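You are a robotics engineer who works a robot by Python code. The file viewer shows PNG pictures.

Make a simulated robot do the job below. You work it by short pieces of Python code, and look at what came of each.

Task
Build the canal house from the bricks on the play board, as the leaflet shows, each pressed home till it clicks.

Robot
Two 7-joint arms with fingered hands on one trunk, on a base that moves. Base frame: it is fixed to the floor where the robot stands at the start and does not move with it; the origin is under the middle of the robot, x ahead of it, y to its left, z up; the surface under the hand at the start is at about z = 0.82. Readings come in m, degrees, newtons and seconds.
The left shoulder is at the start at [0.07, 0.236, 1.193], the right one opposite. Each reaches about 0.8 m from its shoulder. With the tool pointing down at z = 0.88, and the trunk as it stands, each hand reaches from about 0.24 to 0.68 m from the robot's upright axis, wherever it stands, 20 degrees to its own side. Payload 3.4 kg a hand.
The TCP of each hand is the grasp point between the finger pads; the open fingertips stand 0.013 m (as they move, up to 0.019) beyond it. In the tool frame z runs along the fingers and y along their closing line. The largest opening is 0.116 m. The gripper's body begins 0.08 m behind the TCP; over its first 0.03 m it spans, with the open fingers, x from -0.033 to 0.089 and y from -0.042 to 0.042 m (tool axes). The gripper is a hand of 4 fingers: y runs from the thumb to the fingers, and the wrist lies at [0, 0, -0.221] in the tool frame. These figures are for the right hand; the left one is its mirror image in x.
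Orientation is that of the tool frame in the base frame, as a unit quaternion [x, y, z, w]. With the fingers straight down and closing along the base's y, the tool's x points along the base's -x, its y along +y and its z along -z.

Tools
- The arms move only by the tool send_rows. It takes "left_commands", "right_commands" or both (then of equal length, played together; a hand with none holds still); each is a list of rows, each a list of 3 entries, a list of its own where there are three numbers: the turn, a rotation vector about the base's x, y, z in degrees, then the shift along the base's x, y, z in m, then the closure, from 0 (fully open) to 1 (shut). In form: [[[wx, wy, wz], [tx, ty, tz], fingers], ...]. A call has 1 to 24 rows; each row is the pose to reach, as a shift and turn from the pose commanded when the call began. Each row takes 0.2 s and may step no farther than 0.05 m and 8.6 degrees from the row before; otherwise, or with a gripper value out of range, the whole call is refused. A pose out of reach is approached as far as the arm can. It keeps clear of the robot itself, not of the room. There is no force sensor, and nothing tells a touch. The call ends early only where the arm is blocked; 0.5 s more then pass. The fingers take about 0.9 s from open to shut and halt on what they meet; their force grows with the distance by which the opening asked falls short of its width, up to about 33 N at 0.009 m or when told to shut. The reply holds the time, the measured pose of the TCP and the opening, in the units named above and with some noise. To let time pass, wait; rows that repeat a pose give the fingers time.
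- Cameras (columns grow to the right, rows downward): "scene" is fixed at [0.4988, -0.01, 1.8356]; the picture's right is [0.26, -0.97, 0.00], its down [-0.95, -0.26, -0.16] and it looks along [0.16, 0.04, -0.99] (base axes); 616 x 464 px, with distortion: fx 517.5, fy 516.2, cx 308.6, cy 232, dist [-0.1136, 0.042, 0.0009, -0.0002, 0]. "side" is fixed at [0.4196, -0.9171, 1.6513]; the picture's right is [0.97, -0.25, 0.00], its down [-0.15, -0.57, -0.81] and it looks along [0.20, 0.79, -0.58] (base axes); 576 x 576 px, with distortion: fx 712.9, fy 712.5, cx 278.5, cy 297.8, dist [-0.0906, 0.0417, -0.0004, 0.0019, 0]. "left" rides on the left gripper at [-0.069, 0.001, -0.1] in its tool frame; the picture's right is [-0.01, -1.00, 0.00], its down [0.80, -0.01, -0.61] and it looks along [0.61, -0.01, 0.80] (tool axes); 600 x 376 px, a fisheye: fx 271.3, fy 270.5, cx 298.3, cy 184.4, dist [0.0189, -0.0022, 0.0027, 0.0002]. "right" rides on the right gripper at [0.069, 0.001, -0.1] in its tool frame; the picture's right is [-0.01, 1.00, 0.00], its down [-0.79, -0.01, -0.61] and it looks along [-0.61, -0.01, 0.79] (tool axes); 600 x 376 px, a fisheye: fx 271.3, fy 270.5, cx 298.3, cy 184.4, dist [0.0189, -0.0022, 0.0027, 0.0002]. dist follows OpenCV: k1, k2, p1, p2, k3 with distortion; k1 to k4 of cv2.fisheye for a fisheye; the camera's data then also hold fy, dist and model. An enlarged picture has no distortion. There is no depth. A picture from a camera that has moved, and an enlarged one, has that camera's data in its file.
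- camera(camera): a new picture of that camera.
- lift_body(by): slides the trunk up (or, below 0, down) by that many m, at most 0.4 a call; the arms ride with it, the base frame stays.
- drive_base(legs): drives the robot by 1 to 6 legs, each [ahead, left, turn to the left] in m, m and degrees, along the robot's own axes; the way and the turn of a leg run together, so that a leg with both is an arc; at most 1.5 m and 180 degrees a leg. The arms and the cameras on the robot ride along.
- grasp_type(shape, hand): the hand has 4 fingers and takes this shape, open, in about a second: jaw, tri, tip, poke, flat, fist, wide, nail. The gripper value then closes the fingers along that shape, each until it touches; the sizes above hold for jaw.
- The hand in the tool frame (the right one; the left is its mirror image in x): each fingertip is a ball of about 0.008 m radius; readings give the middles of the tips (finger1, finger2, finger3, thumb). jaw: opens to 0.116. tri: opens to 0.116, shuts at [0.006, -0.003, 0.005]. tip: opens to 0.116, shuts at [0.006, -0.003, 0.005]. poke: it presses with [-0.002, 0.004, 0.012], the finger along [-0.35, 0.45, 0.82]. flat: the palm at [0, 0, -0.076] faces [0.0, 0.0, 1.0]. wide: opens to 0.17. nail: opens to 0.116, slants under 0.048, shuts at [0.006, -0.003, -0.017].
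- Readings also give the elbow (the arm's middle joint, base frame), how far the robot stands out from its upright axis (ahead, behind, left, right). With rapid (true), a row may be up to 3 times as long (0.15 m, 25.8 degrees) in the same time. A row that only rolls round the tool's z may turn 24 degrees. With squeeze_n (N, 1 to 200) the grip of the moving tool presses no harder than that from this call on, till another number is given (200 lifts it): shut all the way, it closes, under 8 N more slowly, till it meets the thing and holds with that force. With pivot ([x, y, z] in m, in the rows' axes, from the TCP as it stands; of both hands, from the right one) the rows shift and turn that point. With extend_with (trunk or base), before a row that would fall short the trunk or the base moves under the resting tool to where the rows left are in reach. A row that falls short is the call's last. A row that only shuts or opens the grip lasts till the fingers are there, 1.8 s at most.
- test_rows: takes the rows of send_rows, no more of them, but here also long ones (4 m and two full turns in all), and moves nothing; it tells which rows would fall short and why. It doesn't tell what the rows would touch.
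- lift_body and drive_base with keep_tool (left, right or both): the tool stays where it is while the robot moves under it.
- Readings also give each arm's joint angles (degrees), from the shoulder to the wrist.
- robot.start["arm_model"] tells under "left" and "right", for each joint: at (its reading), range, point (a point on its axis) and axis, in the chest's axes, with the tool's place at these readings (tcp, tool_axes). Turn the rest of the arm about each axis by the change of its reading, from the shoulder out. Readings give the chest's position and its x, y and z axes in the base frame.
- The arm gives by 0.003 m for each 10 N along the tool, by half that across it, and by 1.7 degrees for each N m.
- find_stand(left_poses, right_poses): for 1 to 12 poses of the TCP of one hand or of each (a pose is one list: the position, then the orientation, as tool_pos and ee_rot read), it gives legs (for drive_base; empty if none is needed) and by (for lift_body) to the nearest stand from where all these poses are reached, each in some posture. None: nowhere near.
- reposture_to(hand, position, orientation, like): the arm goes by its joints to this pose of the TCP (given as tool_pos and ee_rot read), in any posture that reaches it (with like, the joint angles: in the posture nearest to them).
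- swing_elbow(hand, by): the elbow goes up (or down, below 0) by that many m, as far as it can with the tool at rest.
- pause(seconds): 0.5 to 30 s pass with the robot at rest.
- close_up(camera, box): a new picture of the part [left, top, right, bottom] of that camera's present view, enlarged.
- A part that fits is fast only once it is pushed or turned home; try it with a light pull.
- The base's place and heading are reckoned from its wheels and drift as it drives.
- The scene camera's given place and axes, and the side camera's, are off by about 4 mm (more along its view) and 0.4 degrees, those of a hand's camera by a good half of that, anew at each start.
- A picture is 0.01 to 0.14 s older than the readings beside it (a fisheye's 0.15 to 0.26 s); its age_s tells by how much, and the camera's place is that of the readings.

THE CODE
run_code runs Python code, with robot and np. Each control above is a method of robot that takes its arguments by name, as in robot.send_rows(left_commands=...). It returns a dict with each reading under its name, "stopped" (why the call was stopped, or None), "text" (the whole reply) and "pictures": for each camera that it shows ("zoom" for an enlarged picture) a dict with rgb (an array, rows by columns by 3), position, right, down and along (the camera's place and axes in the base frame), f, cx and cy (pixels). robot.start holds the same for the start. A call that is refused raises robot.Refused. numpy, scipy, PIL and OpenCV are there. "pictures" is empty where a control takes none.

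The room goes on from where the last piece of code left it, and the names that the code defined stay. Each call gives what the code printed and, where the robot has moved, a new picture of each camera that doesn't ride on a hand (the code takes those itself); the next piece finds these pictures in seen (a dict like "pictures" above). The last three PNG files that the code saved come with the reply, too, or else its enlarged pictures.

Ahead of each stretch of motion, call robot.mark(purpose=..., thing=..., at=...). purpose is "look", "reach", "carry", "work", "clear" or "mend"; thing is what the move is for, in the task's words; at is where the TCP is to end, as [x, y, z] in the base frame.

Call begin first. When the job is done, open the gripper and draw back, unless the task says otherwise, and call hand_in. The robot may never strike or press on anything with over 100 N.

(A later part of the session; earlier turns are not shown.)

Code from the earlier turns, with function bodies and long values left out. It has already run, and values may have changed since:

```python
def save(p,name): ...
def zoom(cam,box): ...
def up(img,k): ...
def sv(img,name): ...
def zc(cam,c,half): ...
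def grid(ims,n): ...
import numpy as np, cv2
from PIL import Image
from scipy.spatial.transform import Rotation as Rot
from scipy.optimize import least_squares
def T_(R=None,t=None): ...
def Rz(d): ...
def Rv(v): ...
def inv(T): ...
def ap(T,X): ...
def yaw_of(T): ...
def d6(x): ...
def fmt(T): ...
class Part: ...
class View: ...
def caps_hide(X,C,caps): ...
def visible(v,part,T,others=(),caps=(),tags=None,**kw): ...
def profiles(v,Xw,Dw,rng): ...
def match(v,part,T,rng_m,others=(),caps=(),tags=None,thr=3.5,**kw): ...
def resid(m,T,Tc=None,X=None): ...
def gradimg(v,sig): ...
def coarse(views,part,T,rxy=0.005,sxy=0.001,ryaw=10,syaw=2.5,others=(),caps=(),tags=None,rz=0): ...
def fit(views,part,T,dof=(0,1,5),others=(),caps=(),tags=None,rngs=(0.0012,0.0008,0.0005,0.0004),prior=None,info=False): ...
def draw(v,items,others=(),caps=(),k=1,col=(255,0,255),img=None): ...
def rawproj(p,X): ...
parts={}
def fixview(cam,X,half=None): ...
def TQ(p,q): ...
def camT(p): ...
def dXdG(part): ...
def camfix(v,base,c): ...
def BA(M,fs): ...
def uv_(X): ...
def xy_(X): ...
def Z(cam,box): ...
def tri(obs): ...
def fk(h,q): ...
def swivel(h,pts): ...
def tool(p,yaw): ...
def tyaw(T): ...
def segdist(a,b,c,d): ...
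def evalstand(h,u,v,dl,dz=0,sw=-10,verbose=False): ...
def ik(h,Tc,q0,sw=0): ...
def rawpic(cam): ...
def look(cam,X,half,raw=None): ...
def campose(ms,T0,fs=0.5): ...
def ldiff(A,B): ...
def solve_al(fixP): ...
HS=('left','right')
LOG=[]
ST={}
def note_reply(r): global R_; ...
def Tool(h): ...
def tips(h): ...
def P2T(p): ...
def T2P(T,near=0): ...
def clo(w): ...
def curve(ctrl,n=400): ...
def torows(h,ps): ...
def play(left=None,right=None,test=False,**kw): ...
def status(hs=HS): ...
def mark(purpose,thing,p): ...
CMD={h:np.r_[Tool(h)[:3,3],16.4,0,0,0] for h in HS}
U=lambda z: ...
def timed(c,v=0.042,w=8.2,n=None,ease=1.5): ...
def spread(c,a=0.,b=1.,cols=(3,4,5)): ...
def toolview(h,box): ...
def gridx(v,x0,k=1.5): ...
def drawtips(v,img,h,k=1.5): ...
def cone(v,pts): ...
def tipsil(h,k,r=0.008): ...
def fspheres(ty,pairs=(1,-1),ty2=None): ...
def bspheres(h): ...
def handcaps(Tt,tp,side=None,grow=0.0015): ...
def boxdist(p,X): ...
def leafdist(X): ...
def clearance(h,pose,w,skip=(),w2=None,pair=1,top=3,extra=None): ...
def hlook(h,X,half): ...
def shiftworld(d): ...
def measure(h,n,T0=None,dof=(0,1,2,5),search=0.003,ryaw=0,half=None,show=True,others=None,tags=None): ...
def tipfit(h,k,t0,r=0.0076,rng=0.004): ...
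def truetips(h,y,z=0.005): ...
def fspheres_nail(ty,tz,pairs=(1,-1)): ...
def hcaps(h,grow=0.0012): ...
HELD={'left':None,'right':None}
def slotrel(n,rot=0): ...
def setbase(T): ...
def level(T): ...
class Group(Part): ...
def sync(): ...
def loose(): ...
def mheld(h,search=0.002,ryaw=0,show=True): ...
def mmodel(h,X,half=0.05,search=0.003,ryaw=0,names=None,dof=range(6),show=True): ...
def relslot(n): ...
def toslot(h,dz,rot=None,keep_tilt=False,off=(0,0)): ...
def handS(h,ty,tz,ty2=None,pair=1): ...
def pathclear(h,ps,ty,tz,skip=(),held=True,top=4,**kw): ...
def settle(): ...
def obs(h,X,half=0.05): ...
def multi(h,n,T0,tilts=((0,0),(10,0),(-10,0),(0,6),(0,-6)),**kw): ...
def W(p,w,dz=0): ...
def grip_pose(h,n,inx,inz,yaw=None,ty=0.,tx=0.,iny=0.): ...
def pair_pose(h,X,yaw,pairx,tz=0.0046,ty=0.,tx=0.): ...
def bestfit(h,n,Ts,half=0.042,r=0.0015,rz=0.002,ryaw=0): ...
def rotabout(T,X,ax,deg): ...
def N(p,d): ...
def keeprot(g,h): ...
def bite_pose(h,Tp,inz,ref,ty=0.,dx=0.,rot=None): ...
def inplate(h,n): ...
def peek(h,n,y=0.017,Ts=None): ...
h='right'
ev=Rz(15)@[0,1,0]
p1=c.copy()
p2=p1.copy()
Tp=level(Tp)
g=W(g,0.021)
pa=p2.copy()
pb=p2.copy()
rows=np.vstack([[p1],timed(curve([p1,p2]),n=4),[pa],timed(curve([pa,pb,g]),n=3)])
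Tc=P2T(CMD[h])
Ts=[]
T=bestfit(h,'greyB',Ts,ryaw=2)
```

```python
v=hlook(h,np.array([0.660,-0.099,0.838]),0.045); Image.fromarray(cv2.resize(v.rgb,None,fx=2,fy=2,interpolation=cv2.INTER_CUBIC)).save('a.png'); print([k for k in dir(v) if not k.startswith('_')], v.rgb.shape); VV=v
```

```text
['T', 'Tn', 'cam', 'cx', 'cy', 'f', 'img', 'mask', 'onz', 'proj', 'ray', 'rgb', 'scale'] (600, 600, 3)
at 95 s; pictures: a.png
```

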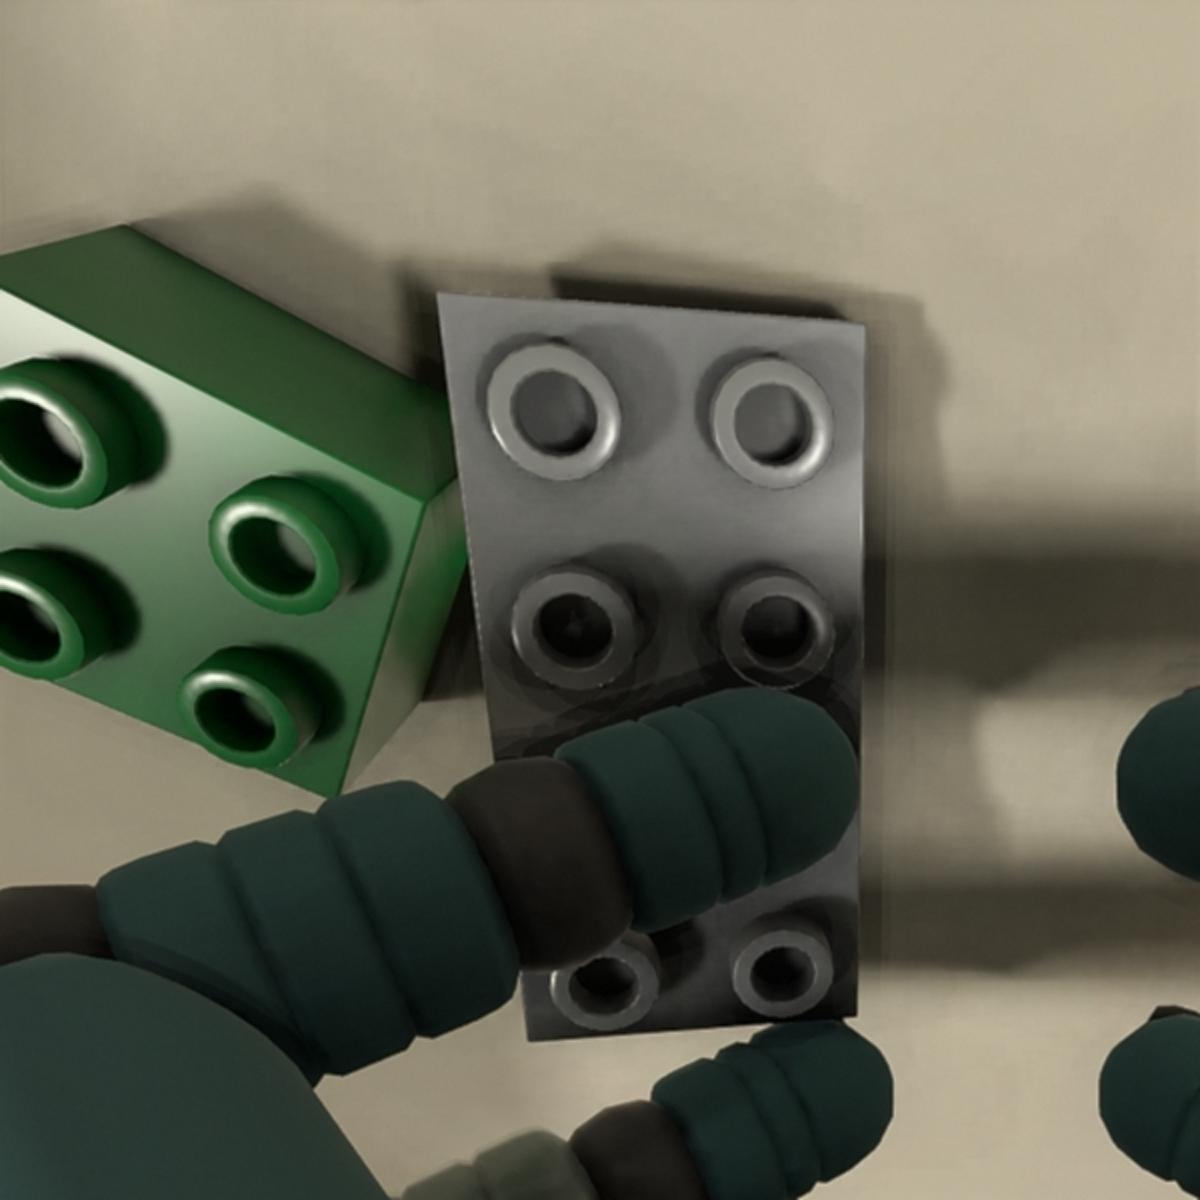

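```python
def pnp(v,obj,pix,T0,dof=range(6)):
    obj=np.array(obj,float); pix=np.array(pix,float); dof=list(dof)
    def TT(x):
        y=np.zeros(6); y[dof]=x; return T0@d6(y*[1e-3,1e-3,1e-3,1e-2,1e-2,1e-2])
    def f(x):
        q=v.proj(ap(TT(x),obj)); q=q[0] if isinstance(q,tuple) else q
        return (q[:,:2]-pix).ravel()
    s=least_squares(f,np.zeros(len(dof))); return TT(s.x),s.fun.round(1)
L,Wd,H=parts['greyB'].dims(); a,b=L/2,Wd/2; hs=H+0.0045
# part yaw -170: part -x is toward the camera (+u); image left = +v = part -y
obj=[[-a,-b,H],[-a,b,H],[a,-b,H],[a,b,H],[-.024,-.008,hs],[-.024,.008,hs],[-.008,-.008,hs],[-.008,.008,hs],[.024,-.008,hs],[.024,.008,hs]]
pix=np.array([[437,292],[866,323],[528,1041],[857,1016],[553,411],[772,424],[574,628],[777,628],[604,981],[783,973]])/2-0.25
T,res=pnp(VV,obj,pix,parts['greyB'].T); print(fmt(T),res); print('in tool',fmt(inv(Tc)@T))
T=measure(h,'greyB',T,dof=range(6),search=0); print('in tool',fmt(inv(Tc)@T))
print('corners z',ap(T,[[x,y,0] for x in(-a,a) for y in(-b,b)])[:,2])
tp=ap(Tc,tips(h)); print('tips in plate',(ap(inv(T),tp)*1000).round(1))
sv(ST['img','greyB'],'a.png')
```

```text
xyz   658.55   -97.33   838.38  yaw -169.32 pitch -13.77 roll -13.36 [ 0.9 -0.6 -1.3 -0.6  0.1 -0.9 -0.  -0.2  0.6  0.3  0.1 -0.6 -0.4  0.2
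 -0.4  1.1  0.2  1.5 -0.1 -0. ]
in tool xyz    18.63   -28.71    -2.58  yaw -176.24 pitch  13.77 roll 166.64
right greyB d [ 0.42 -0.08  0.97] xyz   658.97   -97.41   839.36  yaw -169.72 pitch -12.51 roll -13.98 n 344/344 med 0.33
in tool xyz    19.01   -28.52    -3.56  yaw -175.85 pitch  12.51 roll 166.02
corners z [0.83619451 0.82878873 0.84992263 0.84251685]
tips in plate [[ 0.  41.9 24.7]
 [36.8 47.1 17.5]
 [40.2 12.3  7.4]
 [ 1.8  5.4 14.2]]
at 95 s; pictures: a.png
```

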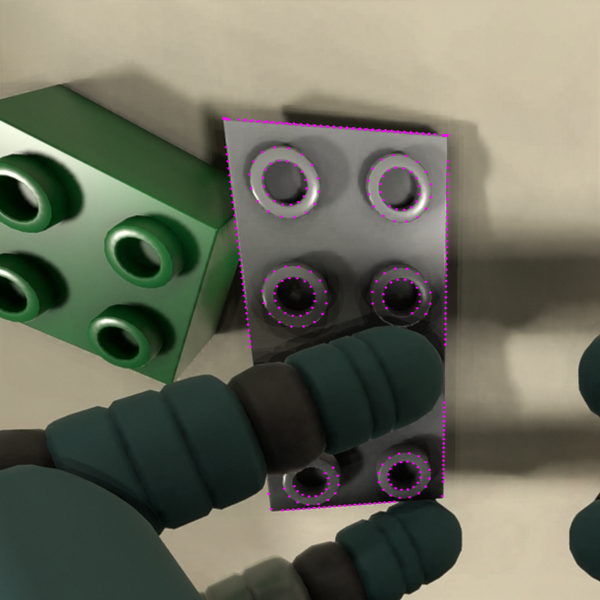

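```python
X=ap(parts['greyB'].T,[0.005,0.004,0.008])
ims=[]
for c,hf in(('side',0.04),('left',0.06),('scene',0.05)):
    try:
        v=look(c,X,hf,ST['left','raw'] if c=='left' else None); im=v.rgb.astype(float); im=(np.clip(im/ np.percentile(im,99),0,1)**0.6*255).astype(np.uint8); ims.append(cv2.resize(im,(800,int(800*im.shape[0]/im.shape[1])),interpolation=cv2.INTER_CUBIC)); ST['v',c]=v
    except Exception as e: print(c,e)
for im,f in zip(ims,'abc'): Image.fromarray(im).save(f+'.png')
```

```text
at 95 s; pictures: a.png, b.png, c.png
```

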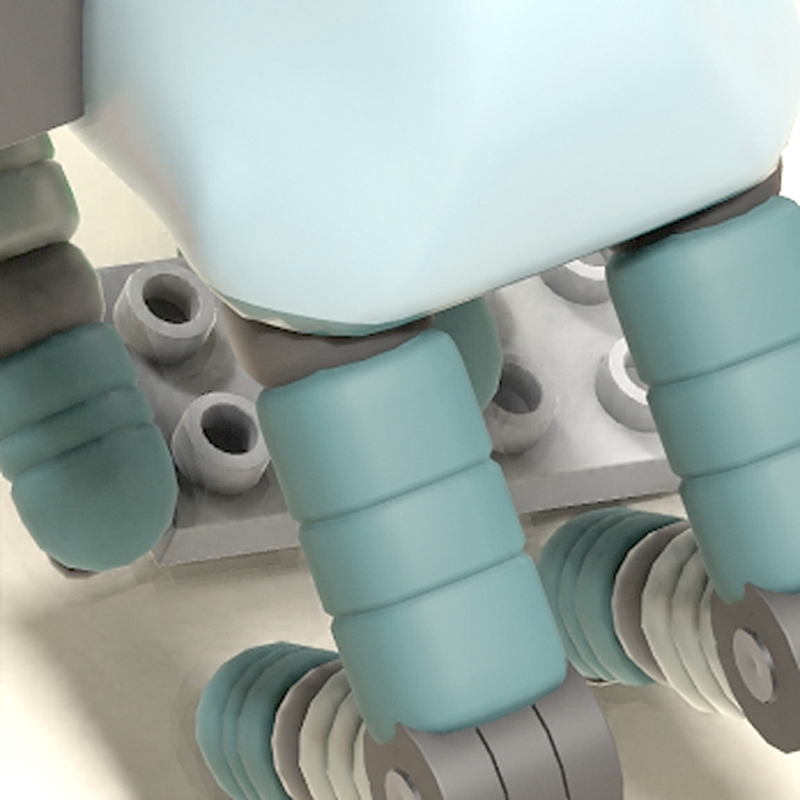

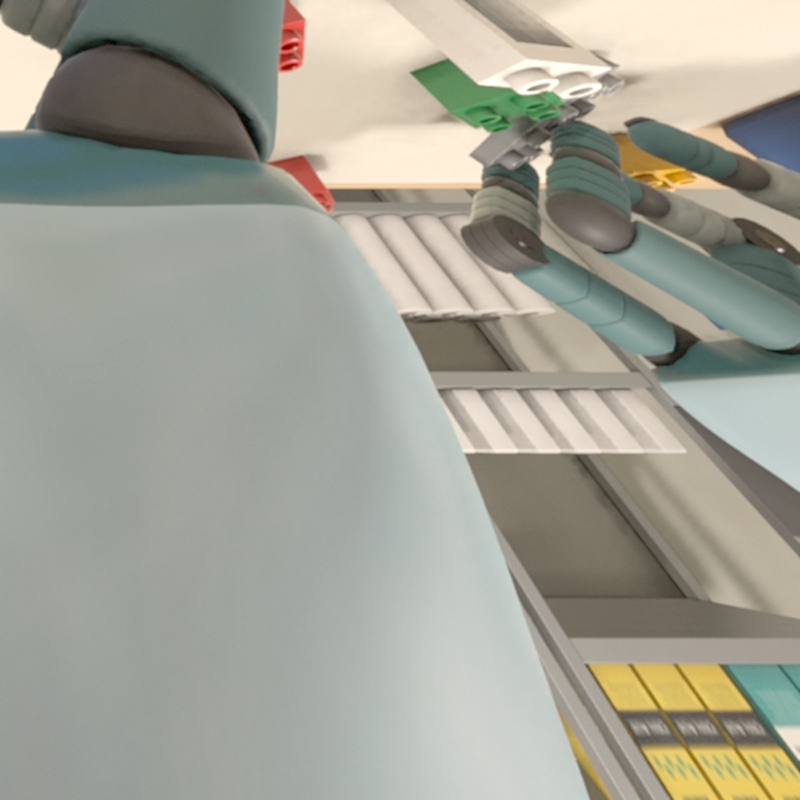

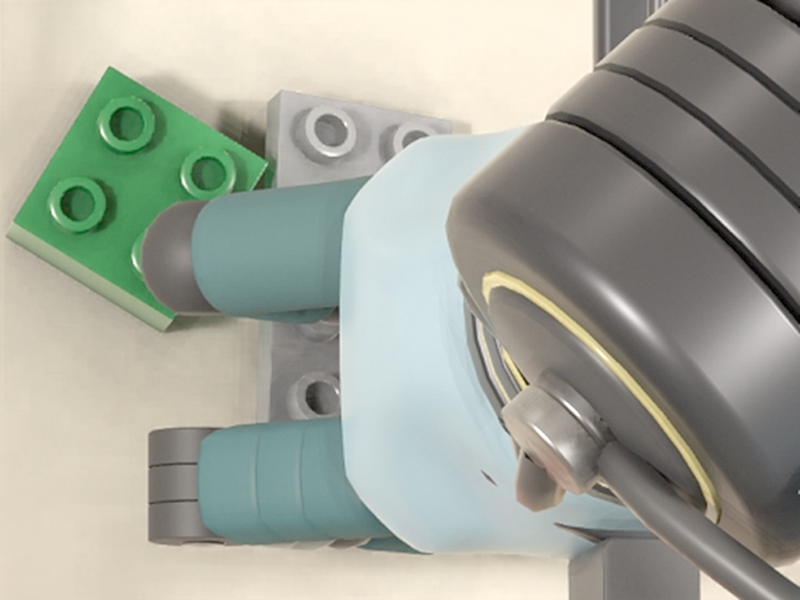

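```python
tp=ap(Tc,tips(h)); ims=[]
for k in(0,3):
    v=look('left',tp[k],0.022,ST['left','raw']); im=v.rgb.astype(float); im=(np.clip(im/ np.percentile(im,99),0,1)**0.6*255).astype(np.uint8); ims.append(cv2.resize(im,(600,600),interpolation=cv2.INTER_CUBIC)); ST['vl',k]=v
for k in(2,0):
    v=look('side',tp[k],0.016); im=v.rgb.astype(float); im=(np.clip(im/ np.percentile(im,99),0,1)**0.6*255).astype(np.uint8); ims.append(cv2.resize(im,(600,600),interpolation=cv2.INTER_CUBIC)); ST['vs',k]=v
sv(grid(ims,2),'a.png')
ims=[]
for k in(1,2):
    v=hlook('right',tp[k],0.016); im=v.rgb.astype(float); im=(np.clip(im/ np.percentile(im,99),0,1)**0.6*255).astype(np.uint8); ims.append(cv2.resize(im,(600,600),interpolation=cv2.INTER_CUBIC)); ST['vr',k]=v
sv(grid(ims,2),'b.png')
```

```text
at 95 s; pictures: a.png, b.png
```

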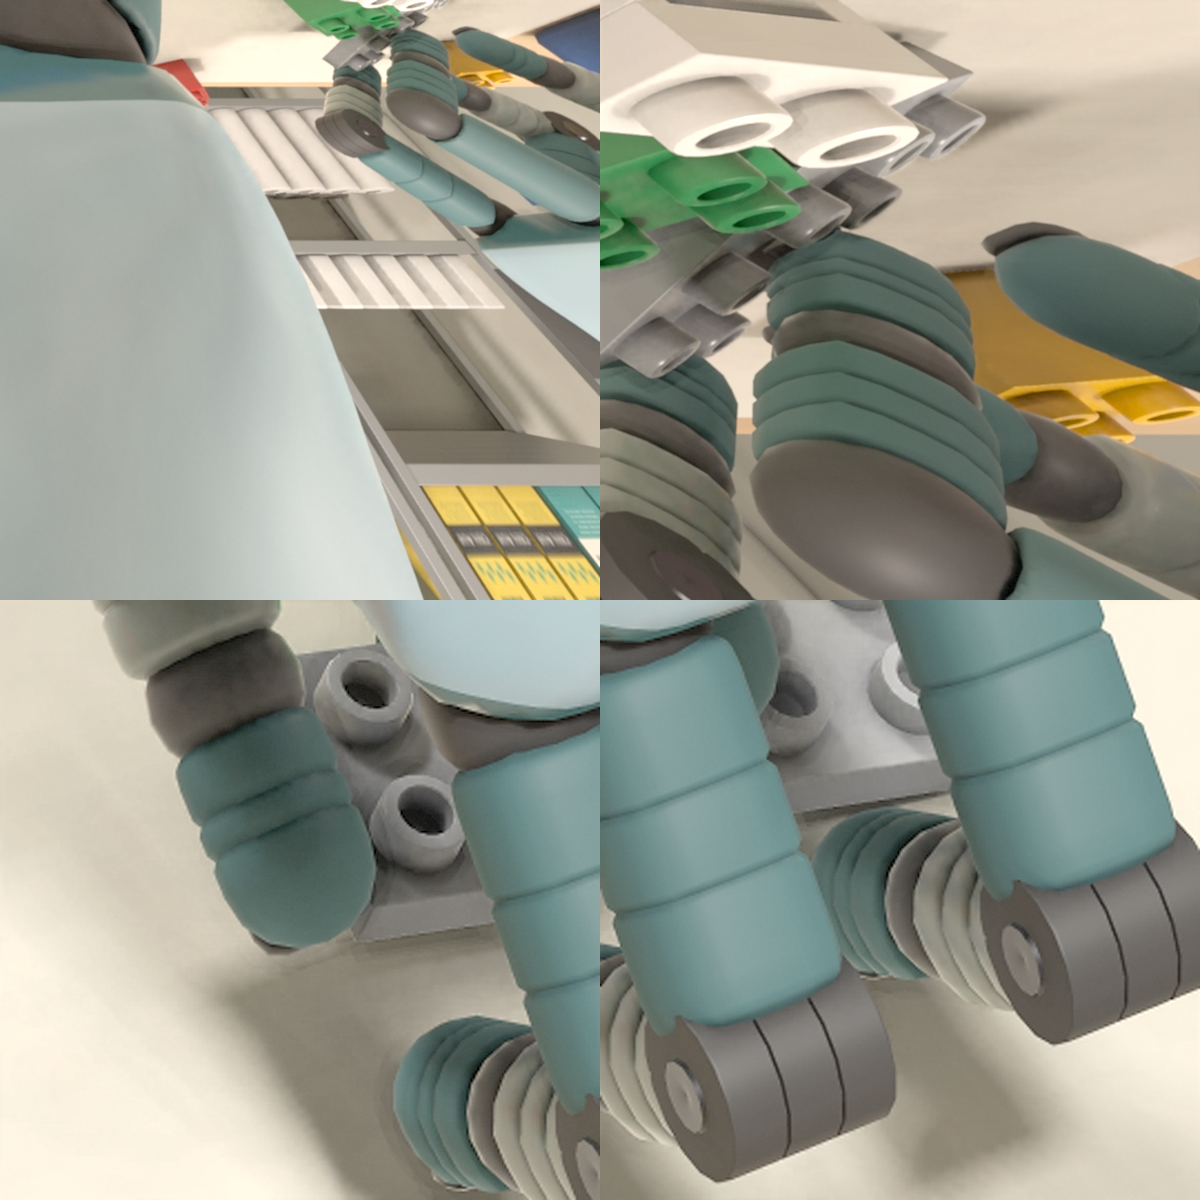

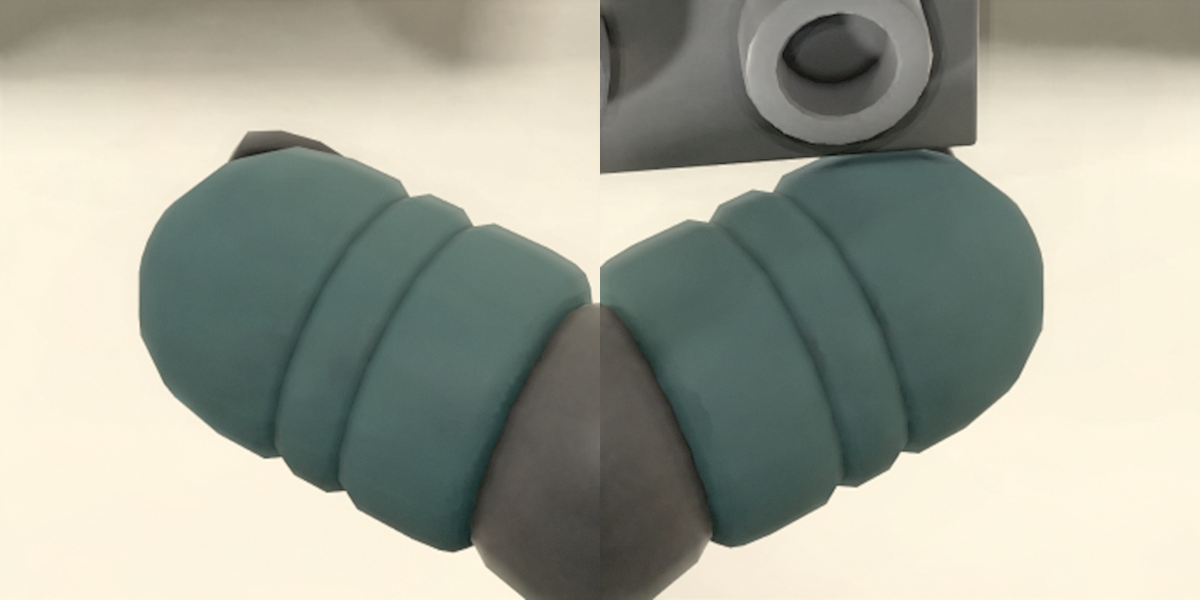

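```python
HELD[h]=('greyB',inv(Tc)@parts['greyB'].T)
c=CMD[h].copy(); p=c.copy(); p[:3]+=-0.022*ev+[0,0,0.005]
mark('carry','grey 2x4 plate',p)
r=play(right=timed(curve([c,p]),n=4)); settle(); status(['right'])
T=bestfit(h,'greyB',[parts['greyB'].T,Tp,level(parts['greyB'].T)],ryaw=4); print('in tool',fmt(inv(P2T(CMD[h]))@T)); print('corners z',ap(T,[[x,y,0] for x in(-a,a) for y in(-b,b)])[:,2])
sv(grid([ST['img','greyB'],zoom('right',[160,40,420,260])['rgb']],2),'a.png')
```

```text
right t 96.8 at [ 652.4 -152.1  840.5] [ 1.9449e+02 -1.9000e-01 -1.8000e-01] err [-0.97 -1.05 -0.26] [ 0.05 -0.19 -0.18] open 0.021 q [70.8, 87.9, -96.2, 121.2, -104.4, 68.7, -52.1]
   tips [[18.6, 18.2, -17.1], [-19.2, 18.8, -17.0], [-20.2, -17.6, -16.4], [19.3, -19.8, -16.1]]
greyB 132 {'n': 270, 'nvis': 367, 'med': 0.6014599727017873}
in tool xyz    20.72   -27.87    -0.49  yaw -175.37 pitch   4.88 roll 175.60
corners z [0.83979172 0.83739253 0.84518728 0.8427881 ]
at 97 s; pictures: scene, side, a.png
```

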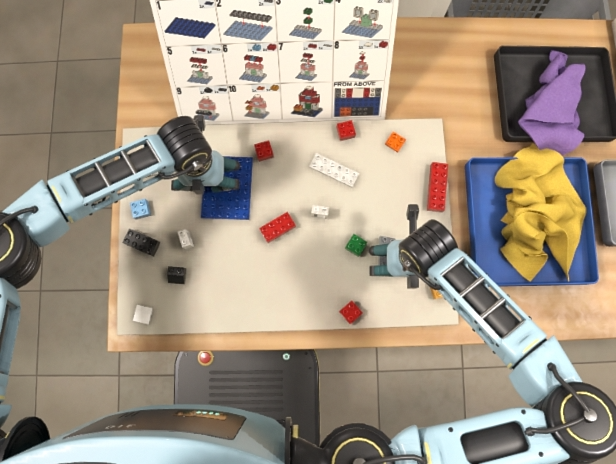

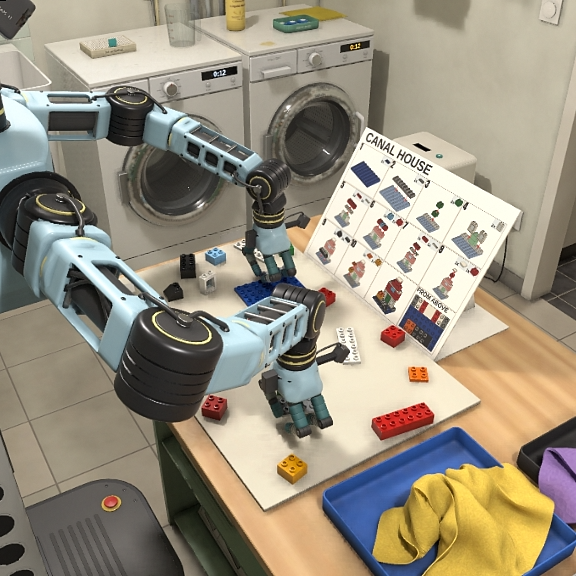

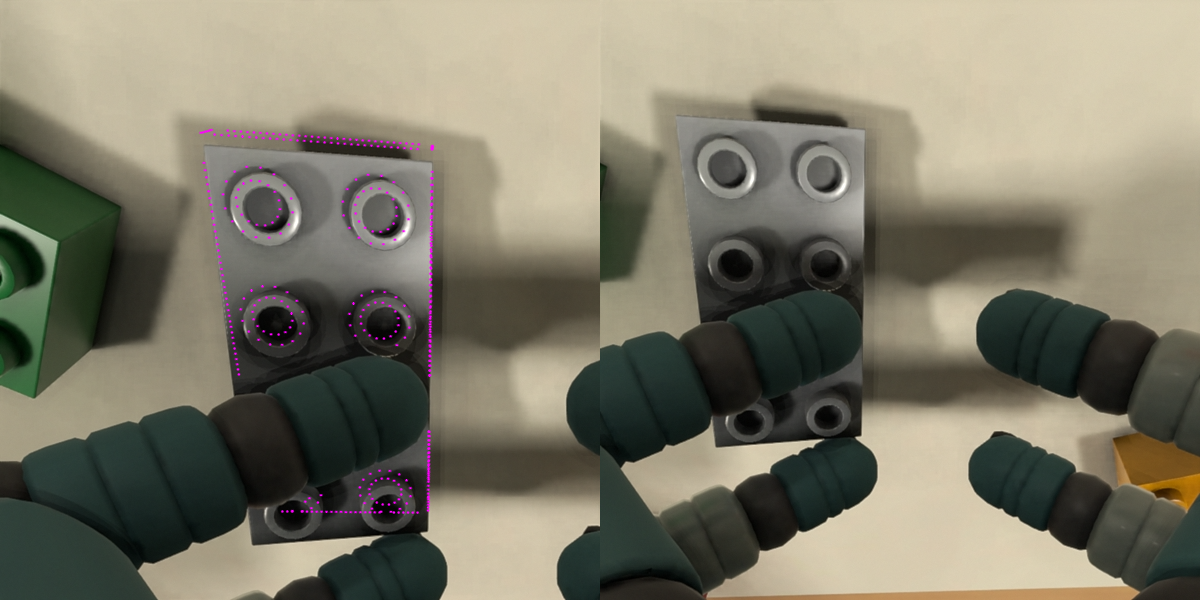

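```python
def mheld2(h,show=True,it=3):
    n,H=HELD[h]; sync(); T=parts[n].T
    for i in range(it): T=measure(h,n,T,dof=range(6),search=0,show=(show and i==it-1))
    H2=inv(P2T(CMD[h]))@T; HELD[h]=(n,H2); parts[n].T=T
    if show: print('   in tool',fmt(H2),'moved',np.round((H2[:3,3]-H[:3,3])*1000,2))
    return T
T=mheld2(h); print('corners z',ap(T,[[x,y,0] for x in(-a,a) for y in(-b,b)])[:,2])
print('tips in plate',(ap(inv(HELD[h][1]),tips(h))*1000).round(1))
sv(ST['img','greyB'],'a.png')
```

```text
right greyB d [0.01 0.01 0.03] xyz   667.58  -120.95   843.05  yaw -169.90 pitch  -1.22 roll  -3.48 n 282/383 med 0.54
   in tool xyz    21.27   -25.57    -2.25  yaw -175.66 pitch   1.22 roll 176.52 moved [-0.73  0.14  0.85]
corners z [0.84332413 0.84141883 0.84467657 0.84277128]
tips in plate [[-0.3 42.9 17.5]
 [37.3 46.4 16.8]
 [41.  10.3 13.9]
 [ 1.8  5.1 14.1]]
at 97 s; pictures: a.png
```

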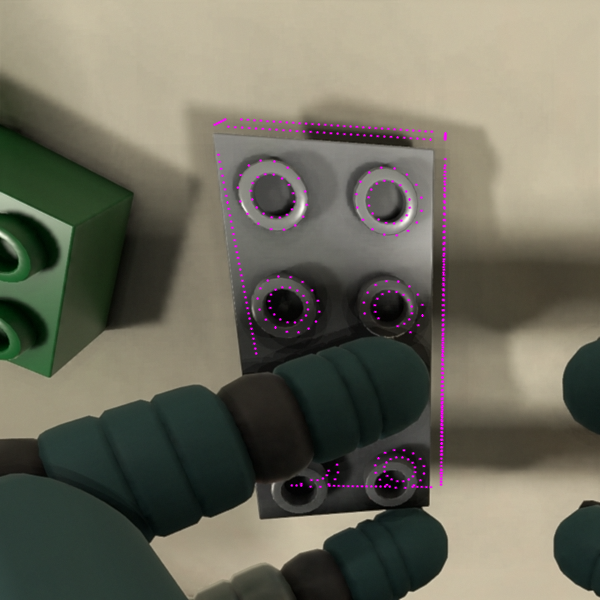

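```python
def Tfmt(x,y,z,yaw,pitch,roll): return T_(Rot.from_euler('ZYX',[yaw,pitch,roll],degrees=True).as_matrix(),np.array([x,y,z])*1e-3)
HELD[h]=('greyB',Tfmt(19.01,-28.52,-3.56,-175.85,12.51,166.02))
T=mheld2(h); print('corners z',ap(T,[[x,y,0] for x in(-a,a) for y in(-b,b)])[:,2])
print('tips in plate',(ap(inv(HELD[h][1]),tips(h))*1000).round(1))
sv(ST['img','greyB'],'a.png')
```

```text
right greyB d [-0. -0. -0.] xyz   664.53  -118.67   844.19  yaw -169.64 pitch -12.75 roll -13.67 n 341/343 med 0.33
   in tool xyz    18.88   -28.54    -3.39  yaw -175.93 pitch  12.75 roll 166.33 moved [-0.13 -0.02  0.17]
corners z [0.84081226 0.83357427 0.85480079 0.84756281]
tips in plate [[ 0.1 42.  24.7]
 [36.8 47.2 17.3]
 [40.1 12.3  7.4]
 [ 1.8  5.5 14.3]]
at 97 s; pictures: a.png
```

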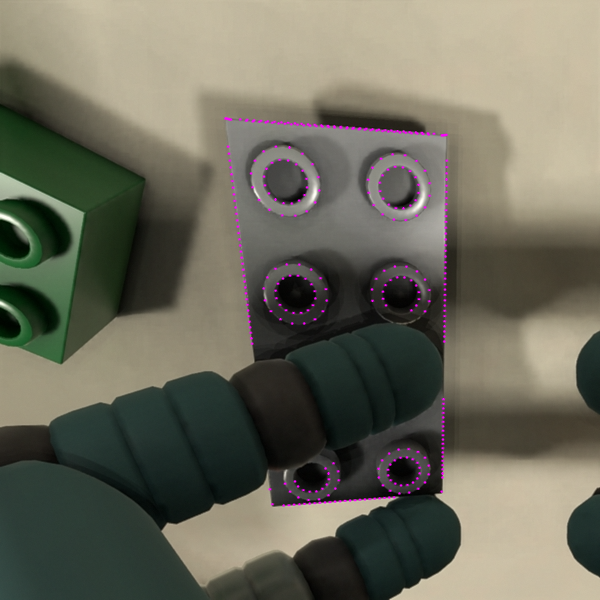

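```python
h='left'
S_=set()
for e in LOG:
    r=e['r']
    for hh in HS:
        t=np.array(r[hh+'_fingertips']); S_.add((hh,round(float(abs(t[:,1]).mean())*1000),round(float(t[:,2].mean())*1000)))
print(sorted(S_))
print(fmt(parts['greyA'].T)); T=measure(h,'greyA',dof=range(6),search=0); parts['greyA'].T=T
Tb=mmodel(h,ap(parts['base'].T,[0.02,0.005,0.0064]),0.06,search=0)
print(fmt(relslot('greyA')[0]))
sv(grid([ST['img','greyA'],ST['img','model']],2),'a.png')
print({k:v['range'] for k,v in robot.start['arm_model']['left'].items() if isinstance(v,dict)} if isinstance(robot.start['arm_model']['left'],dict) else '')
print(robot.start['arm_model']['left'])
```

```text
[('left', 7, -17), ('left', 9, -20), ('left', 9, -19), ('left', 10, -20), ('left', 10, 3), ('left', 11, -20), ('left', 11, -18), ('left', 12, -20), ('left', 12, -19), ('left', 13, -18), ('left', 14, -17), ('left', 15, -18), ('left', 15, -17), ('left', 15, 5), ('left', 16, -18), ('left', 17, -17), ('left', 18, 3), ('left', 19, -18), ('left', 19, -17), ('left', 20, -18), ('left', 20, -17), ('left', 21, -17), ('left', 21, 4), ('left', 22, -17), ('left', 22, 5), ('left', 25, -17), ('left', 25, -15), ('left', 28, -14), ('left', 28, 4), ('left', 28, 5), ('left', 29, 5), ('left', 31, 4), ('left', 35, 4), ('left', 37, 5), ('left', 38, 4), ('left', 43, 4), ('left', 45, 5), ('left', 63, 5), ('left', 64, 5), ('left', 64, 6), ('left', 66, 5), ('right', 10, -21), ('right', 13, -20), ('right', 19, -17), ('right', 23, -17), ('right', 25, -17), ('right', 29, 4), ('right', 65, 5), ('right', 66, 5)]
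xyz   731.30   270.18   836.41  yaw -166.70 pitch   0.73 roll  10.37
left greyA d [-0.08 -0.16 -0.01] xyz   731.22   270.02   836.39  yaw -166.70 pitch   0.73 roll  10.33 n 379/393 med 0.35
left model d [-0.07 -0.17 -0.01] xyz   711.02   216.26   828.68  yaw   13.32 pitch  -0.43 roll  -0.08 n 1115/1171 med 0.34
xyz     0.10    15.64     1.14  yaw   -0.03 pitch  -0.30 roll -10.25
{}
{'at': [97.08, 45.25, -69.42, 91.9, -83.67, 115.24, -41.01], 'range': [[-66.0, 170.0], [-23.0, 147.0], [-147.0, 147.0], [2.0, 144.0], [-164.0, 164.0], [-115.0, 115.0], [-172.0, 172.0]], 'point': [[0.0662, 0.1689, 0.0004], [0.0662, 0.2358, 0.0004], [0.1235, 0.294, 0.0077], [0.2748, 0.4111, 0.0372], [0.3529, 0.3645, 0.0818], [0.475, 0.2237, 0.1705], [0.4752, 0.2237, 0.1155]], 'axis': [[0.0, -1.0, -0.0003], [-0.1265, -0.0003, 0.992], [-0.6983, -0.7102, -0.0892], [0.366, -0.2472, -0.8972], [-0.5916, 0.6824, -0.4293], [0.7544, 0.6564, 0.004], [-0.0051, -0.0002, 1.0]], 'slides': [False, False, False, False, False, False, False], 'tcp': [0.4761, 0.2237, -0.051], 'tool_axes': [[-1.0, -0.0003, -0.0051], [-0.0003, 1.0, 0.0002], [0.0051, 0.0002, -1.0]]}
at 97 s; pictures: a.png
```

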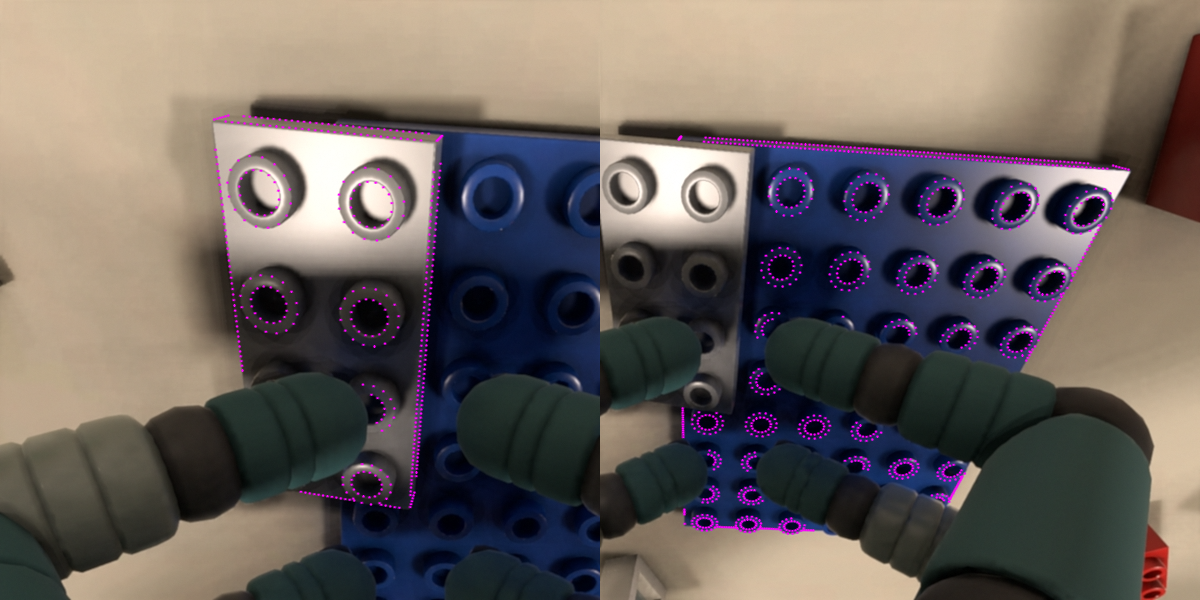

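```python
for i,e in enumerate(LOG):
    r=e['r']; t=np.array(r['left_fingertips']); c=e['cmd']['left'] if e['cmd'] else None
    print(i,r['time'],'y',(abs(t[:,1])*1000).round(0),'z',(t[:,2]*1000).round(0),'ask',None if c is None else round((1-c[6])*116,1),None if c is None else np.round(c[:6]*[1e3,1e3,1e3,1,1,1],1))
```

```text
[5. 4. 5. 4.] ask 40.0 [588.1 188.7 838.3  42.9   0.    0. ]
9 16.6 y [28. 28. 28. 28.] z [5. 4. 5. 4.] ask 40.0 [588.1 188.7 838.3  42.9   0.    0. ]
10 18.4 y [18. 17. 17. 18.] z [4. 3. 3. 4.] ask 28.0 [588.1 188.7 839.8  42.9   0.    0. ]
11 18.9 y [22. 21. 21. 21.] z [4. 5. 5. 4.] ask 28.0 [588.1 188.7 839.8  42.9   0.    0. ]
12 20.3 y [22. 22. 23. 22.] z [5. 6. 5. 5.] ask 28.0 [588.1 188.7 859.8  42.9   0.    0. ]
13 20.8 y [22. 22. 23. 22.] z [5. 6. 5. 5.] ask 28.0 [588.1 188.7 859.8  42.9   0.    0. ]
14 21.7 y [63. 64. 63. 65.] z [6. 5. 5. 6.] ask 28.0 [588.1 188.7 859.8  42.9   0.    0. ]
15 24.0 y [25. 24. 25. 24.] z [-15. -15. -15. -16.] ask 42.0 [588.1 188.7 859.8  42.9   0.    0. ]
16 25.8 y [29. 28. 27. 28.] z [-14. -14. -14. -14.] ask 46.0 [588.9 188.8 822.4  42.6   0.    0. ]
17 26.3 y [29. 28. 27. 28.] z [-14. -14. -14. -14.] ask 46.0 [588.9 188.8 822.4  42.6   0.    0. ]
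18 27.2 y [21. 20. 21. 19.] z [-17. -17. -17. -18.] ask 0.0 [588.9 188.8 821.4  42.6   0.    0. ]
19 28.6 y [16. 15. 15. 15.] z [-18. -18. -18. -18.] ask 0.0 [588.9 188.8 849.4  42.6   0.    0. ]
20 29.1 y [16. 15. 15. 15.] z [-18. -18. -18. -18.] ask 0.0 [588.9 188.8 849.4  42.6   0.    0. ]
21 31.4 y [16. 15. 15. 15.] z [-18. -18. -18. -18.] ask 0.0 [722.8 261.2 843.7  15.2   0.    0. ]
22 31.9 y [16. 15. 15. 15.] z [-18. -18. -18. -18.] ask 0.0 [722.8 261.2 843.7  15.2   0.    0. ]
23 32.8 y [13. 12. 11. 13.] z [-20. -20. -20. -18.] ask 0.0 [721.1 263.  838.2  15.    0.    0. ]
24 33.3 y [ 9. 10. 10. 11.] z [-20. -20. -20. -19.] ask 0.0 [721.1 263.  838.2  15.    0.    0. ]
25 33.8 y [8. 8. 7. 7.] z [-17. -16. -18. -18.] ask 0.0 [721.1 263.  838.2  15.    0.    0. ]
26 35.3 y [28. 28. 28. 28.] z [-14. -14. -14. -14.] ask 46.0 [721.1 263.  852.2  15.    0.    0. ]
27 35.8 y [28. 28. 28. 28.] z [-14. -14. -14. -14.] ask 46.0 [721.1 263.  852.2  15.    0.    0. ]
28 37.1 y [20. 20. 20. 21.] z [-18. -18. -19. -16.] ask 26.0 [716.2 277.8 836.8  15.2   0.    0. ]
29 37.6 y [21. 22. 21. 21.] z [-17. -17. -17. -16.] ask 26.0 [716.2 277.8 836.8  15.2   0.    0. ]
30 40.1 y [13. 12. 14. 13.] z [-18. -18. -18. -18.] ask 11.5 [716.9 276.9 838.2  15.3   0.    0. ]
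31 40.6 y [14. 14. 15. 14.] z [-17. -18. -18. -17.] ask 11.5 [716.9 276.9 838.2  15.3   0.    0. ]
32 41.6 y [14. 14. 14. 14.] z [-17. -18. -17. -17.] ask 11.5 [716.9 276.9 846.2  15.3   0.    0. ]
33 42.1 y [14. 14. 14. 14.] z [-17. -18. -17. -17.] ask 11.5 [716.9 276.9 846.2  15.3   0.    0. ]
34 43.1 y [14. 14. 14. 14.] z [-17. -18. -17. -17.] ask 11.5 [716.9 276.9 874.2  15.3   0.    0. ]
35 44.0 y [63. 63. 62. 63.] z [5. 4. 6. 5.] ask 11.5 [716.9 276.9 874.2  15.3   0.    0. ]
36 47.3 y [45. 45. 45. 45.] z [4. 5. 4. 5.] ask 74.0 [716.6 304.2 859.8 -74.4   0.    0. ]
37 47.8 y [45. 45. 45. 45.] z [4. 5. 4. 5.] ask 74.0 [716.6 304.2 859.8 -74.4   0.    0. ]
38 50.0 y [30. 30. 29. 33.] z [4. 5. 3. 5.] ask 58.0 [717.7 306.1 846.2 -74.4   0.    0. ]
39 50.5 y [35. 34. 34. 36.] z [4. 5. 4. 5.] ask 58.0 [717.7 306.1 846.2 -74.4   0.    0. ]
40 51.8 y [43. 42. 41. 44.] z [4. 4. 4. 4.] ask 69.0 [717.3 306.  840.6 -74.3   8.    0. ]
41 52.3 y [43. 42. 41. 44.] z [4. 4. 4. 4.] ask 69.0 [717.3 306.  840.6 -74.3   8.    0. ]
42 53.2 y [36. 34. 34. 37.] z [4. 5. 5. 4.] ask 60.0 [717.3 306.  841.1 -74.3   8.    0. ]
43 53.7 y [37. 36. 36. 37.] z [4. 5. 4. 5.] ask 60.0 [717.3 306.  841.1 -74.3   8.    0. ]
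44 55.4 y [38. 38. 38. 38.] z [5. 5. 4. 4.] ask 60.0 [717.3 306.  864.1 -74.3   8.    0. ]
45 55.9 y [38. 38. 38. 38.] z [5. 5. 4. 4.] ask 60.0 [717.3 306.  864.1 -74.3   8.    0. ]
46 59.0 y [38. 38. 38. 38.] z [5. 5. 4. 4.] ask 60.0 [ 6.994e+02  2.979e+02  8.896e+02  1.540e+01 -1.000e-01 -1.000e+01]
47 59.9 y [64. 63. 65. 65.] z [6. 5. 5. 5.] ask 60.0 [ 6.994e+02  2.979e+02  8.896e+02  1.540e+01 -1.000e-01 -1.000e+01]
48 63.1 y [18. 18. 19. 19.] z [-18. -18. -19. -18.] ask 22.0 [ 7.061e+02  2.741e+02  8.372e+02  1.540e+01 -1.000e-01 -2.530e+01]
49 63.6 y [18. 19. 19. 19.] z [-18. -16. -17. -18.] ask 22.0 [ 7.061e+02  2.741e+02  8.372e+02  1.540e+01 -1.000e-01 -2.530e+01]
50 64.4 y [18. 19. 19. 19.] z [-18. -16. -17. -18.] ask 22.0 [ 7.067e+02  2.742e+02  8.333e+02  1.540e+01 -1.000e-01 -2.530e+01]
51 64.9 y [18. 19. 19. 19.] z [-18. -16. -17. -18.] ask 22.0 [ 7.067e+02  2.742e+02  8.333e+02  1.540e+01 -1.000e-01 -2.530e+01]
52 66.5 y [11. 11. 11. 11.] z [-18. -18. -18. -19.] ask 7.0 [ 7.060e+02  2.730e+02  8.336e+02  1.540e+01 -1.000e-01 -2.530e+01]
53 67.9 y [17. 16. 17. 18.] z [-17. -17. -17. -17.] ask 18.0 [ 7.055e+02  2.747e+02  8.372e+02  1.540e+01 -1.000e-01 -2.530e+01]
54 68.4 y [17. 16. 17. 18.] z [-17. -17. -17. -17.] ask 18.0 [ 7.055e+02  2.747e+02  8.372e+02  1.540e+01 -1.000e-01 -2.530e+01]
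55 69.4 y [17. 16. 17. 18.] z [-17. -17. -17. -17.] ask 18.0 [ 7.067e+02  2.716e+02  8.362e+02  1.500e+01 -6.000e-01 -1.440e+01]
56 69.9 y [17. 16. 17. 18.] z [-17. -17. -17. -17.] ask 18.0 [ 7.067e+02  2.716e+02  8.362e+02  1.500e+01 -6.000e-01 -1.440e+01]
57 70.7 y [17. 16. 17. 18.] z [-17. -17. -17. -17.] ask 18.0 [ 7.071e+02  2.705e+02  8.324e+02  1.490e+01 -6.000e-01 -1.440e+01]
58 71.2 y [17. 16. 17. 18.] z [-17. -17. -17. -17.] ask 18.0 [ 7.071e+02  2.705e+02  8.324e+02  1.490e+01 -6.000e-01 -1.440e+01]
59 72.1 y [ 9.  8. 10. 10.] z [-19. -20. -20. -19.] ask 7.0 [ 7.072e+02  2.703e+02  8.316e+02  1.490e+01 -6.000e-01 -1.440e+01]
60 72.6 y [ 9.  9.  9. 11.] z [-19. -19. -19. -19.] ask 7.0 [ 7.072e+02  2.703e+02  8.316e+02  1.490e+01 -6.000e-01 -1.440e+01]
61 74.6 y [22. 23. 22. 22.] z [-18. -17. -16. -17.] ask 28.0 [ 7.068e+02  2.715e+02  8.364e+02  1.490e+01 -6.000e-01 -1.440e+01]
62 75.1 y [22. 23. 22. 22.] z [-18. -17. -16. -17.] ask 28.0 [ 7.068e+02  2.715e+02  8.364e+02  1.490e+01 -6.000e-01 -1.440e+01]
63 76.3 y [22. 23. 22. 22.] z [-18. -17. -16. -17.] ask 28.0 [ 7.070e+02  2.696e+02  8.358e+02  1.760e+01 -2.000e-01 -2.310e+01]
64 76.8 y [22. 23. 22. 22.] z [-18. -17. -16. -17.] ask 28.0 [ 7.070e+02  2.696e+02  8.358e+02  1.760e+01 -2.000e-01 -2.310e+01]
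65 77.7 y [22. 23. 22. 22.] z [-18. -17. -16. -17.] ask 28.0 [ 7.072e+02  2.683e+02  8.318e+02  1.780e+01 -2.000e-01 -2.310e+01]
66 78.2 y [22. 23. 22. 22.] z [-18. -17. -16. -17.] ask 28.0 [ 7.072e+02  2.683e+02  8.318e+02  1.780e+01 -2.000e-01 -2.310e+01]
67 79.9 y [11. 11. 10. 12.] z [-20. -20. -20. -19.] ask 11.0 [ 7.076e+02  2.685e+02  8.306e+02  1.780e+01 -2.000e-01 -2.310e+01]
68 80.4 y [11. 12. 12. 12.] z [-19. -18. -19. -19.] ask 11.0 [ 7.076e+02  2.685e+02  8.306e+02  1.780e+01 -2.000e-01 -2.310e+01]
69 81.9 y [25. 26. 25. 25.] z [-17. -17. -18. -17.] ask 36.0 [ 7.075e+02  2.650e+02  8.346e+02  1.590e+01  3.000e-01 -1.470e+01]
70 82.4 y [25. 26. 25. 25.] z [-17. -17. -18. -17.] ask 36.0 [ 7.075e+02  2.650e+02  8.346e+02  1.590e+01  3.000e-01 -1.470e+01]
71 84.4 y [17. 15. 15. 17.] z [-17. -18. -19. -18.] ask 13.0 [ 7.080e+02  2.646e+02  8.287e+02  1.590e+01  3.000e-01 -1.470e+01]
72 86.2 y [15. 14. 15. 14.] z [-17. -16. -17. -17.] ask 13.0 [711.8 250.8 839.4  16.2   0.    0. ]
73 86.7 y [15. 14. 15. 14.] z [-17. -16. -17. -17.] ask 13.0 [711.8 250.8 839.4  16.2   0.    0. ]
74 87.6 y [15. 14. 15. 14.] z [-17. -16. -17. -17.] ask 13.0 [711.8 250.8 839.4  16.2   0.    0. ]
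75 89.3 y [15. 14. 15. 14.] z [-17. -16. -17. -17.] ask 13.0 [711.8 250.8 839.4  16.2   0.    0. ]
76 89.8 y [15. 14. 15. 14.] z [-17. -16. -17. -17.] ask 13.0 [711.8 250.8 839.4  16.2   0.    0. ]
77 91.5 y [15. 14. 15. 14.] z [-17. -16. -17. -17.] ask 13.0 [711.8 250.8 839.4  16.2   0.    0. ]
78 92.0 y [15. 14. 15. 14.] z [-17. -16. -17. -17.] ask 13.0 [711.8 250.8 839.4  16.2   0.    0. ]
79 94.5 y [15. 14. 15. 14.] z [-17. -16. -17. -17.] ask 13.0 [711.8 250.8 839.4  16.2   0.    0. ]
80 95.1 y [15. 14. 15. 14.] z [-17. -16. -17. -17.] ask 13.0 [711.8 250.8 839.4  16.2   0.    0. ]
81 96.3 y [15. 14. 15. 14.] z [-17. -16. -17. -17.] ask 13.0 [711.8 250.8 839.4  16.2   0.    0. ]
82 96.8 y [15. 14. 15. 14.] z [-17. -16. -17. -17.] ask 13.0 [711.8 250.8 839.4  16.2   0.    0. ]
at 97 s; pictures: none, as the robot has not moved
```

```python
h='left'; Tb=parts['base'].T; yb=yaw_of(Tb)
ZB=0.8283
def gA(dz=0,off=0.0082,zc=0.0087,ty=None):
    Tp=parts['greyA'].T; Tb=level(parts['base'].T); q=ap(inv(Tb),Tp[:3,3])
    X=ap(Tb,[q[0],0.0479+off,0]); X[2]=ZB+zc+dz
    yw=(yaw_of(Tp)+90+180)%360-180
    if yw>0: yw-=180
    return pair_pose(h,X,yw,-0.019,ty=TY if ty is None else ty)
for TY in(8,-8):
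    g=gA(); print(TY,np.round(g,4),(ap(P2T(g),[[-.019,0,.0046],[.019,0,.0046]])*1000).round(1).tolist())
TY=-8
def pathclear_j(h,ps,w,skip=(),held=True,top=4,w2=None,pair=1):
    S=np.vstack([fspheres(w/2+0.008,(pair,-pair),None if w2 is None else w2/2+0.008),bspheres(h)]); skip=list(skip)
    if HELD[h] and held:
        n,H=HELD[h]; X=parts[n].samples(step=0.006,studs=False)[0]; S=np.vstack([S,np.c_[ap(H,X),np.zeros(len(X))]])
    if HELD[h]: skip.append(HELD[h][0])
    ps=np.atleast_2d(ps); o={}
    if len(ps)>1: ps=np.vstack([ps,(ps[1:]+ps[:-1])/2])
    X=np.vstack([ap(P2T(p),S[:,:3]) for p in ps]); r=np.tile(S[:,3],len(ps))
    for n,p in parts.items():
        if n in skip: continue
        i=np.linalg.norm(X-p.T[:3,3],axis=1)<0.13
        if i.any(): o[n]=round(float((boxdist(p,X[i])-r[i]).min()*1000),1)
    o['leaflet']=round(float((leafdist(X)-r).min()*1000),1); o['board']=round(float((X[:,2]-r).min()-ZB)*1000,1)
    return dict(sorted(o.items(),key=lambda x:x[1])[:top])
for TY in(0,8,-8,-15):
    print(TY,pathclear_j(h,[gA()],0.074,top=6))
print({n:np.round(uv_(p.T[None,:3,3])[0]*1000,0).tolist() for n,p in parts.items() if n in('greenA','whiteA','base','greyA','lblue','winA')})
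```

```text
8 [  0.7251   0.2959   0.8442 -76.704    8.       0.       0.8879] [[729.3, 278.2, 837.0], [720.6, 314.9, 842.3]]
-8 [  0.7248   0.2972   0.8389 -76.704   -8.       0.       0.8879] [[729.3, 278.2, 837.0], [720.6, 314.9, 831.7]]
0 {'board': 0.3, 'base': 0.6, 'greyA': 5.3, 'greenA': 11.3, 'whiteA': 18.1, 'leaflet': 42.7}
8 {'board': 0.3, 'base': 0.7, 'greyA': 5.3, 'greenA': 12.1, 'whiteA': 19.7, 'leaflet': 44.6}
-8 {'board': -5.0, 'base': 0.5, 'greyA': 5.3, 'greenA': 9.1, 'whiteA': 18.0, 'leaflet': 40.2}
-15 {'board': -9.5, 'base': 0.5, 'greyA': 5.3, 'greenA': 6.2, 'whiteA': 17.5, 'leaflet': 38.0}
{'base': [743.0, 25.0, 829.0], 'greenA': [843.0, 148.0, 827.0], 'whiteA': [784.0, 182.0, 827.0], 'lblue': [697.0, 195.0, 829.0], 'winA': [637.0, 98.0, 831.0], 'greyA': [776.0, 72.0, 836.0]}
at 97 s; pictures: none, as the robot has not moved
```

```python
TY=6; c=CMD[h].copy(); g=W(gA(dz=0.016),0.076)
p=c.copy(); p[2]=0.874; p[3]=c[3]-36; p[:2]+=(g[:2]-c[:2])*0.4
m=c.copy(); m[2]=0.866
rows=timed(spread(curve([c,m,p]),0.15,1.0))
print(len(rows),pathclear(h,rows,0.015,-0.017)); print(play(left=rows,test=True)[:200])
mark('mend','grey 2x4 plate',gA())
play(left=rows)
r=robot.grasp_type(shape='jaw',hand='left'); CMD[h][6]=0; note_reply(r)
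c=CMD[h].copy(); m=g.copy(); m[2]=c[2]
rows=timed(spread(curve([c,m,g]),0,0.85)); print(len(rows),pathclear_j(h,rows,0.095)); print(play(left=rows,test=True)[:200])
play(left=rows,squeeze_n=12); settle(); status(['left'])
```

```text
7 {'greyA': 8.5, 'base': 16.2, 'whiteA': 51.4, 'redA': 55.4}
every row is in reach
left fingertips at the last pose, as now bent (base frame): [[0.739, 0.276, 0.89], [0.703, 0.288, 0.89], [0.693, 0.261, 0.89], [0.729, 0.248, 0.89]]
9 {'base': 9.6, 'greenA': 12.7, 'board': 16.3, 'greyA': 18.2}
every row is in reach
left fingertips at the last pose, as now bent (base frame): [[0.789, 0.293, 0.851], [0.781, 0.33, 0.855], [0.659, 0.301, 0.855], [0.665, 0.263, 0.852]]
left t 102.5 at [724.7 296.  858.9] [-76.68   6.16  -0.16] err [-0.37 -0.2  -0.67] [ 0.02  0.16 -0.16] open 0.0764 q [83.5, 6.3, -102.9, 58.5, -92.3, 79.7, -129.5]
   tips [[-19.1, 45.4, 5.3], [18.4, 45.3, 5.3], [18.9, -46.1, 5.2], [-18.8, -46.1, 4.8]]
at 102 s; pictures: scene, side
```

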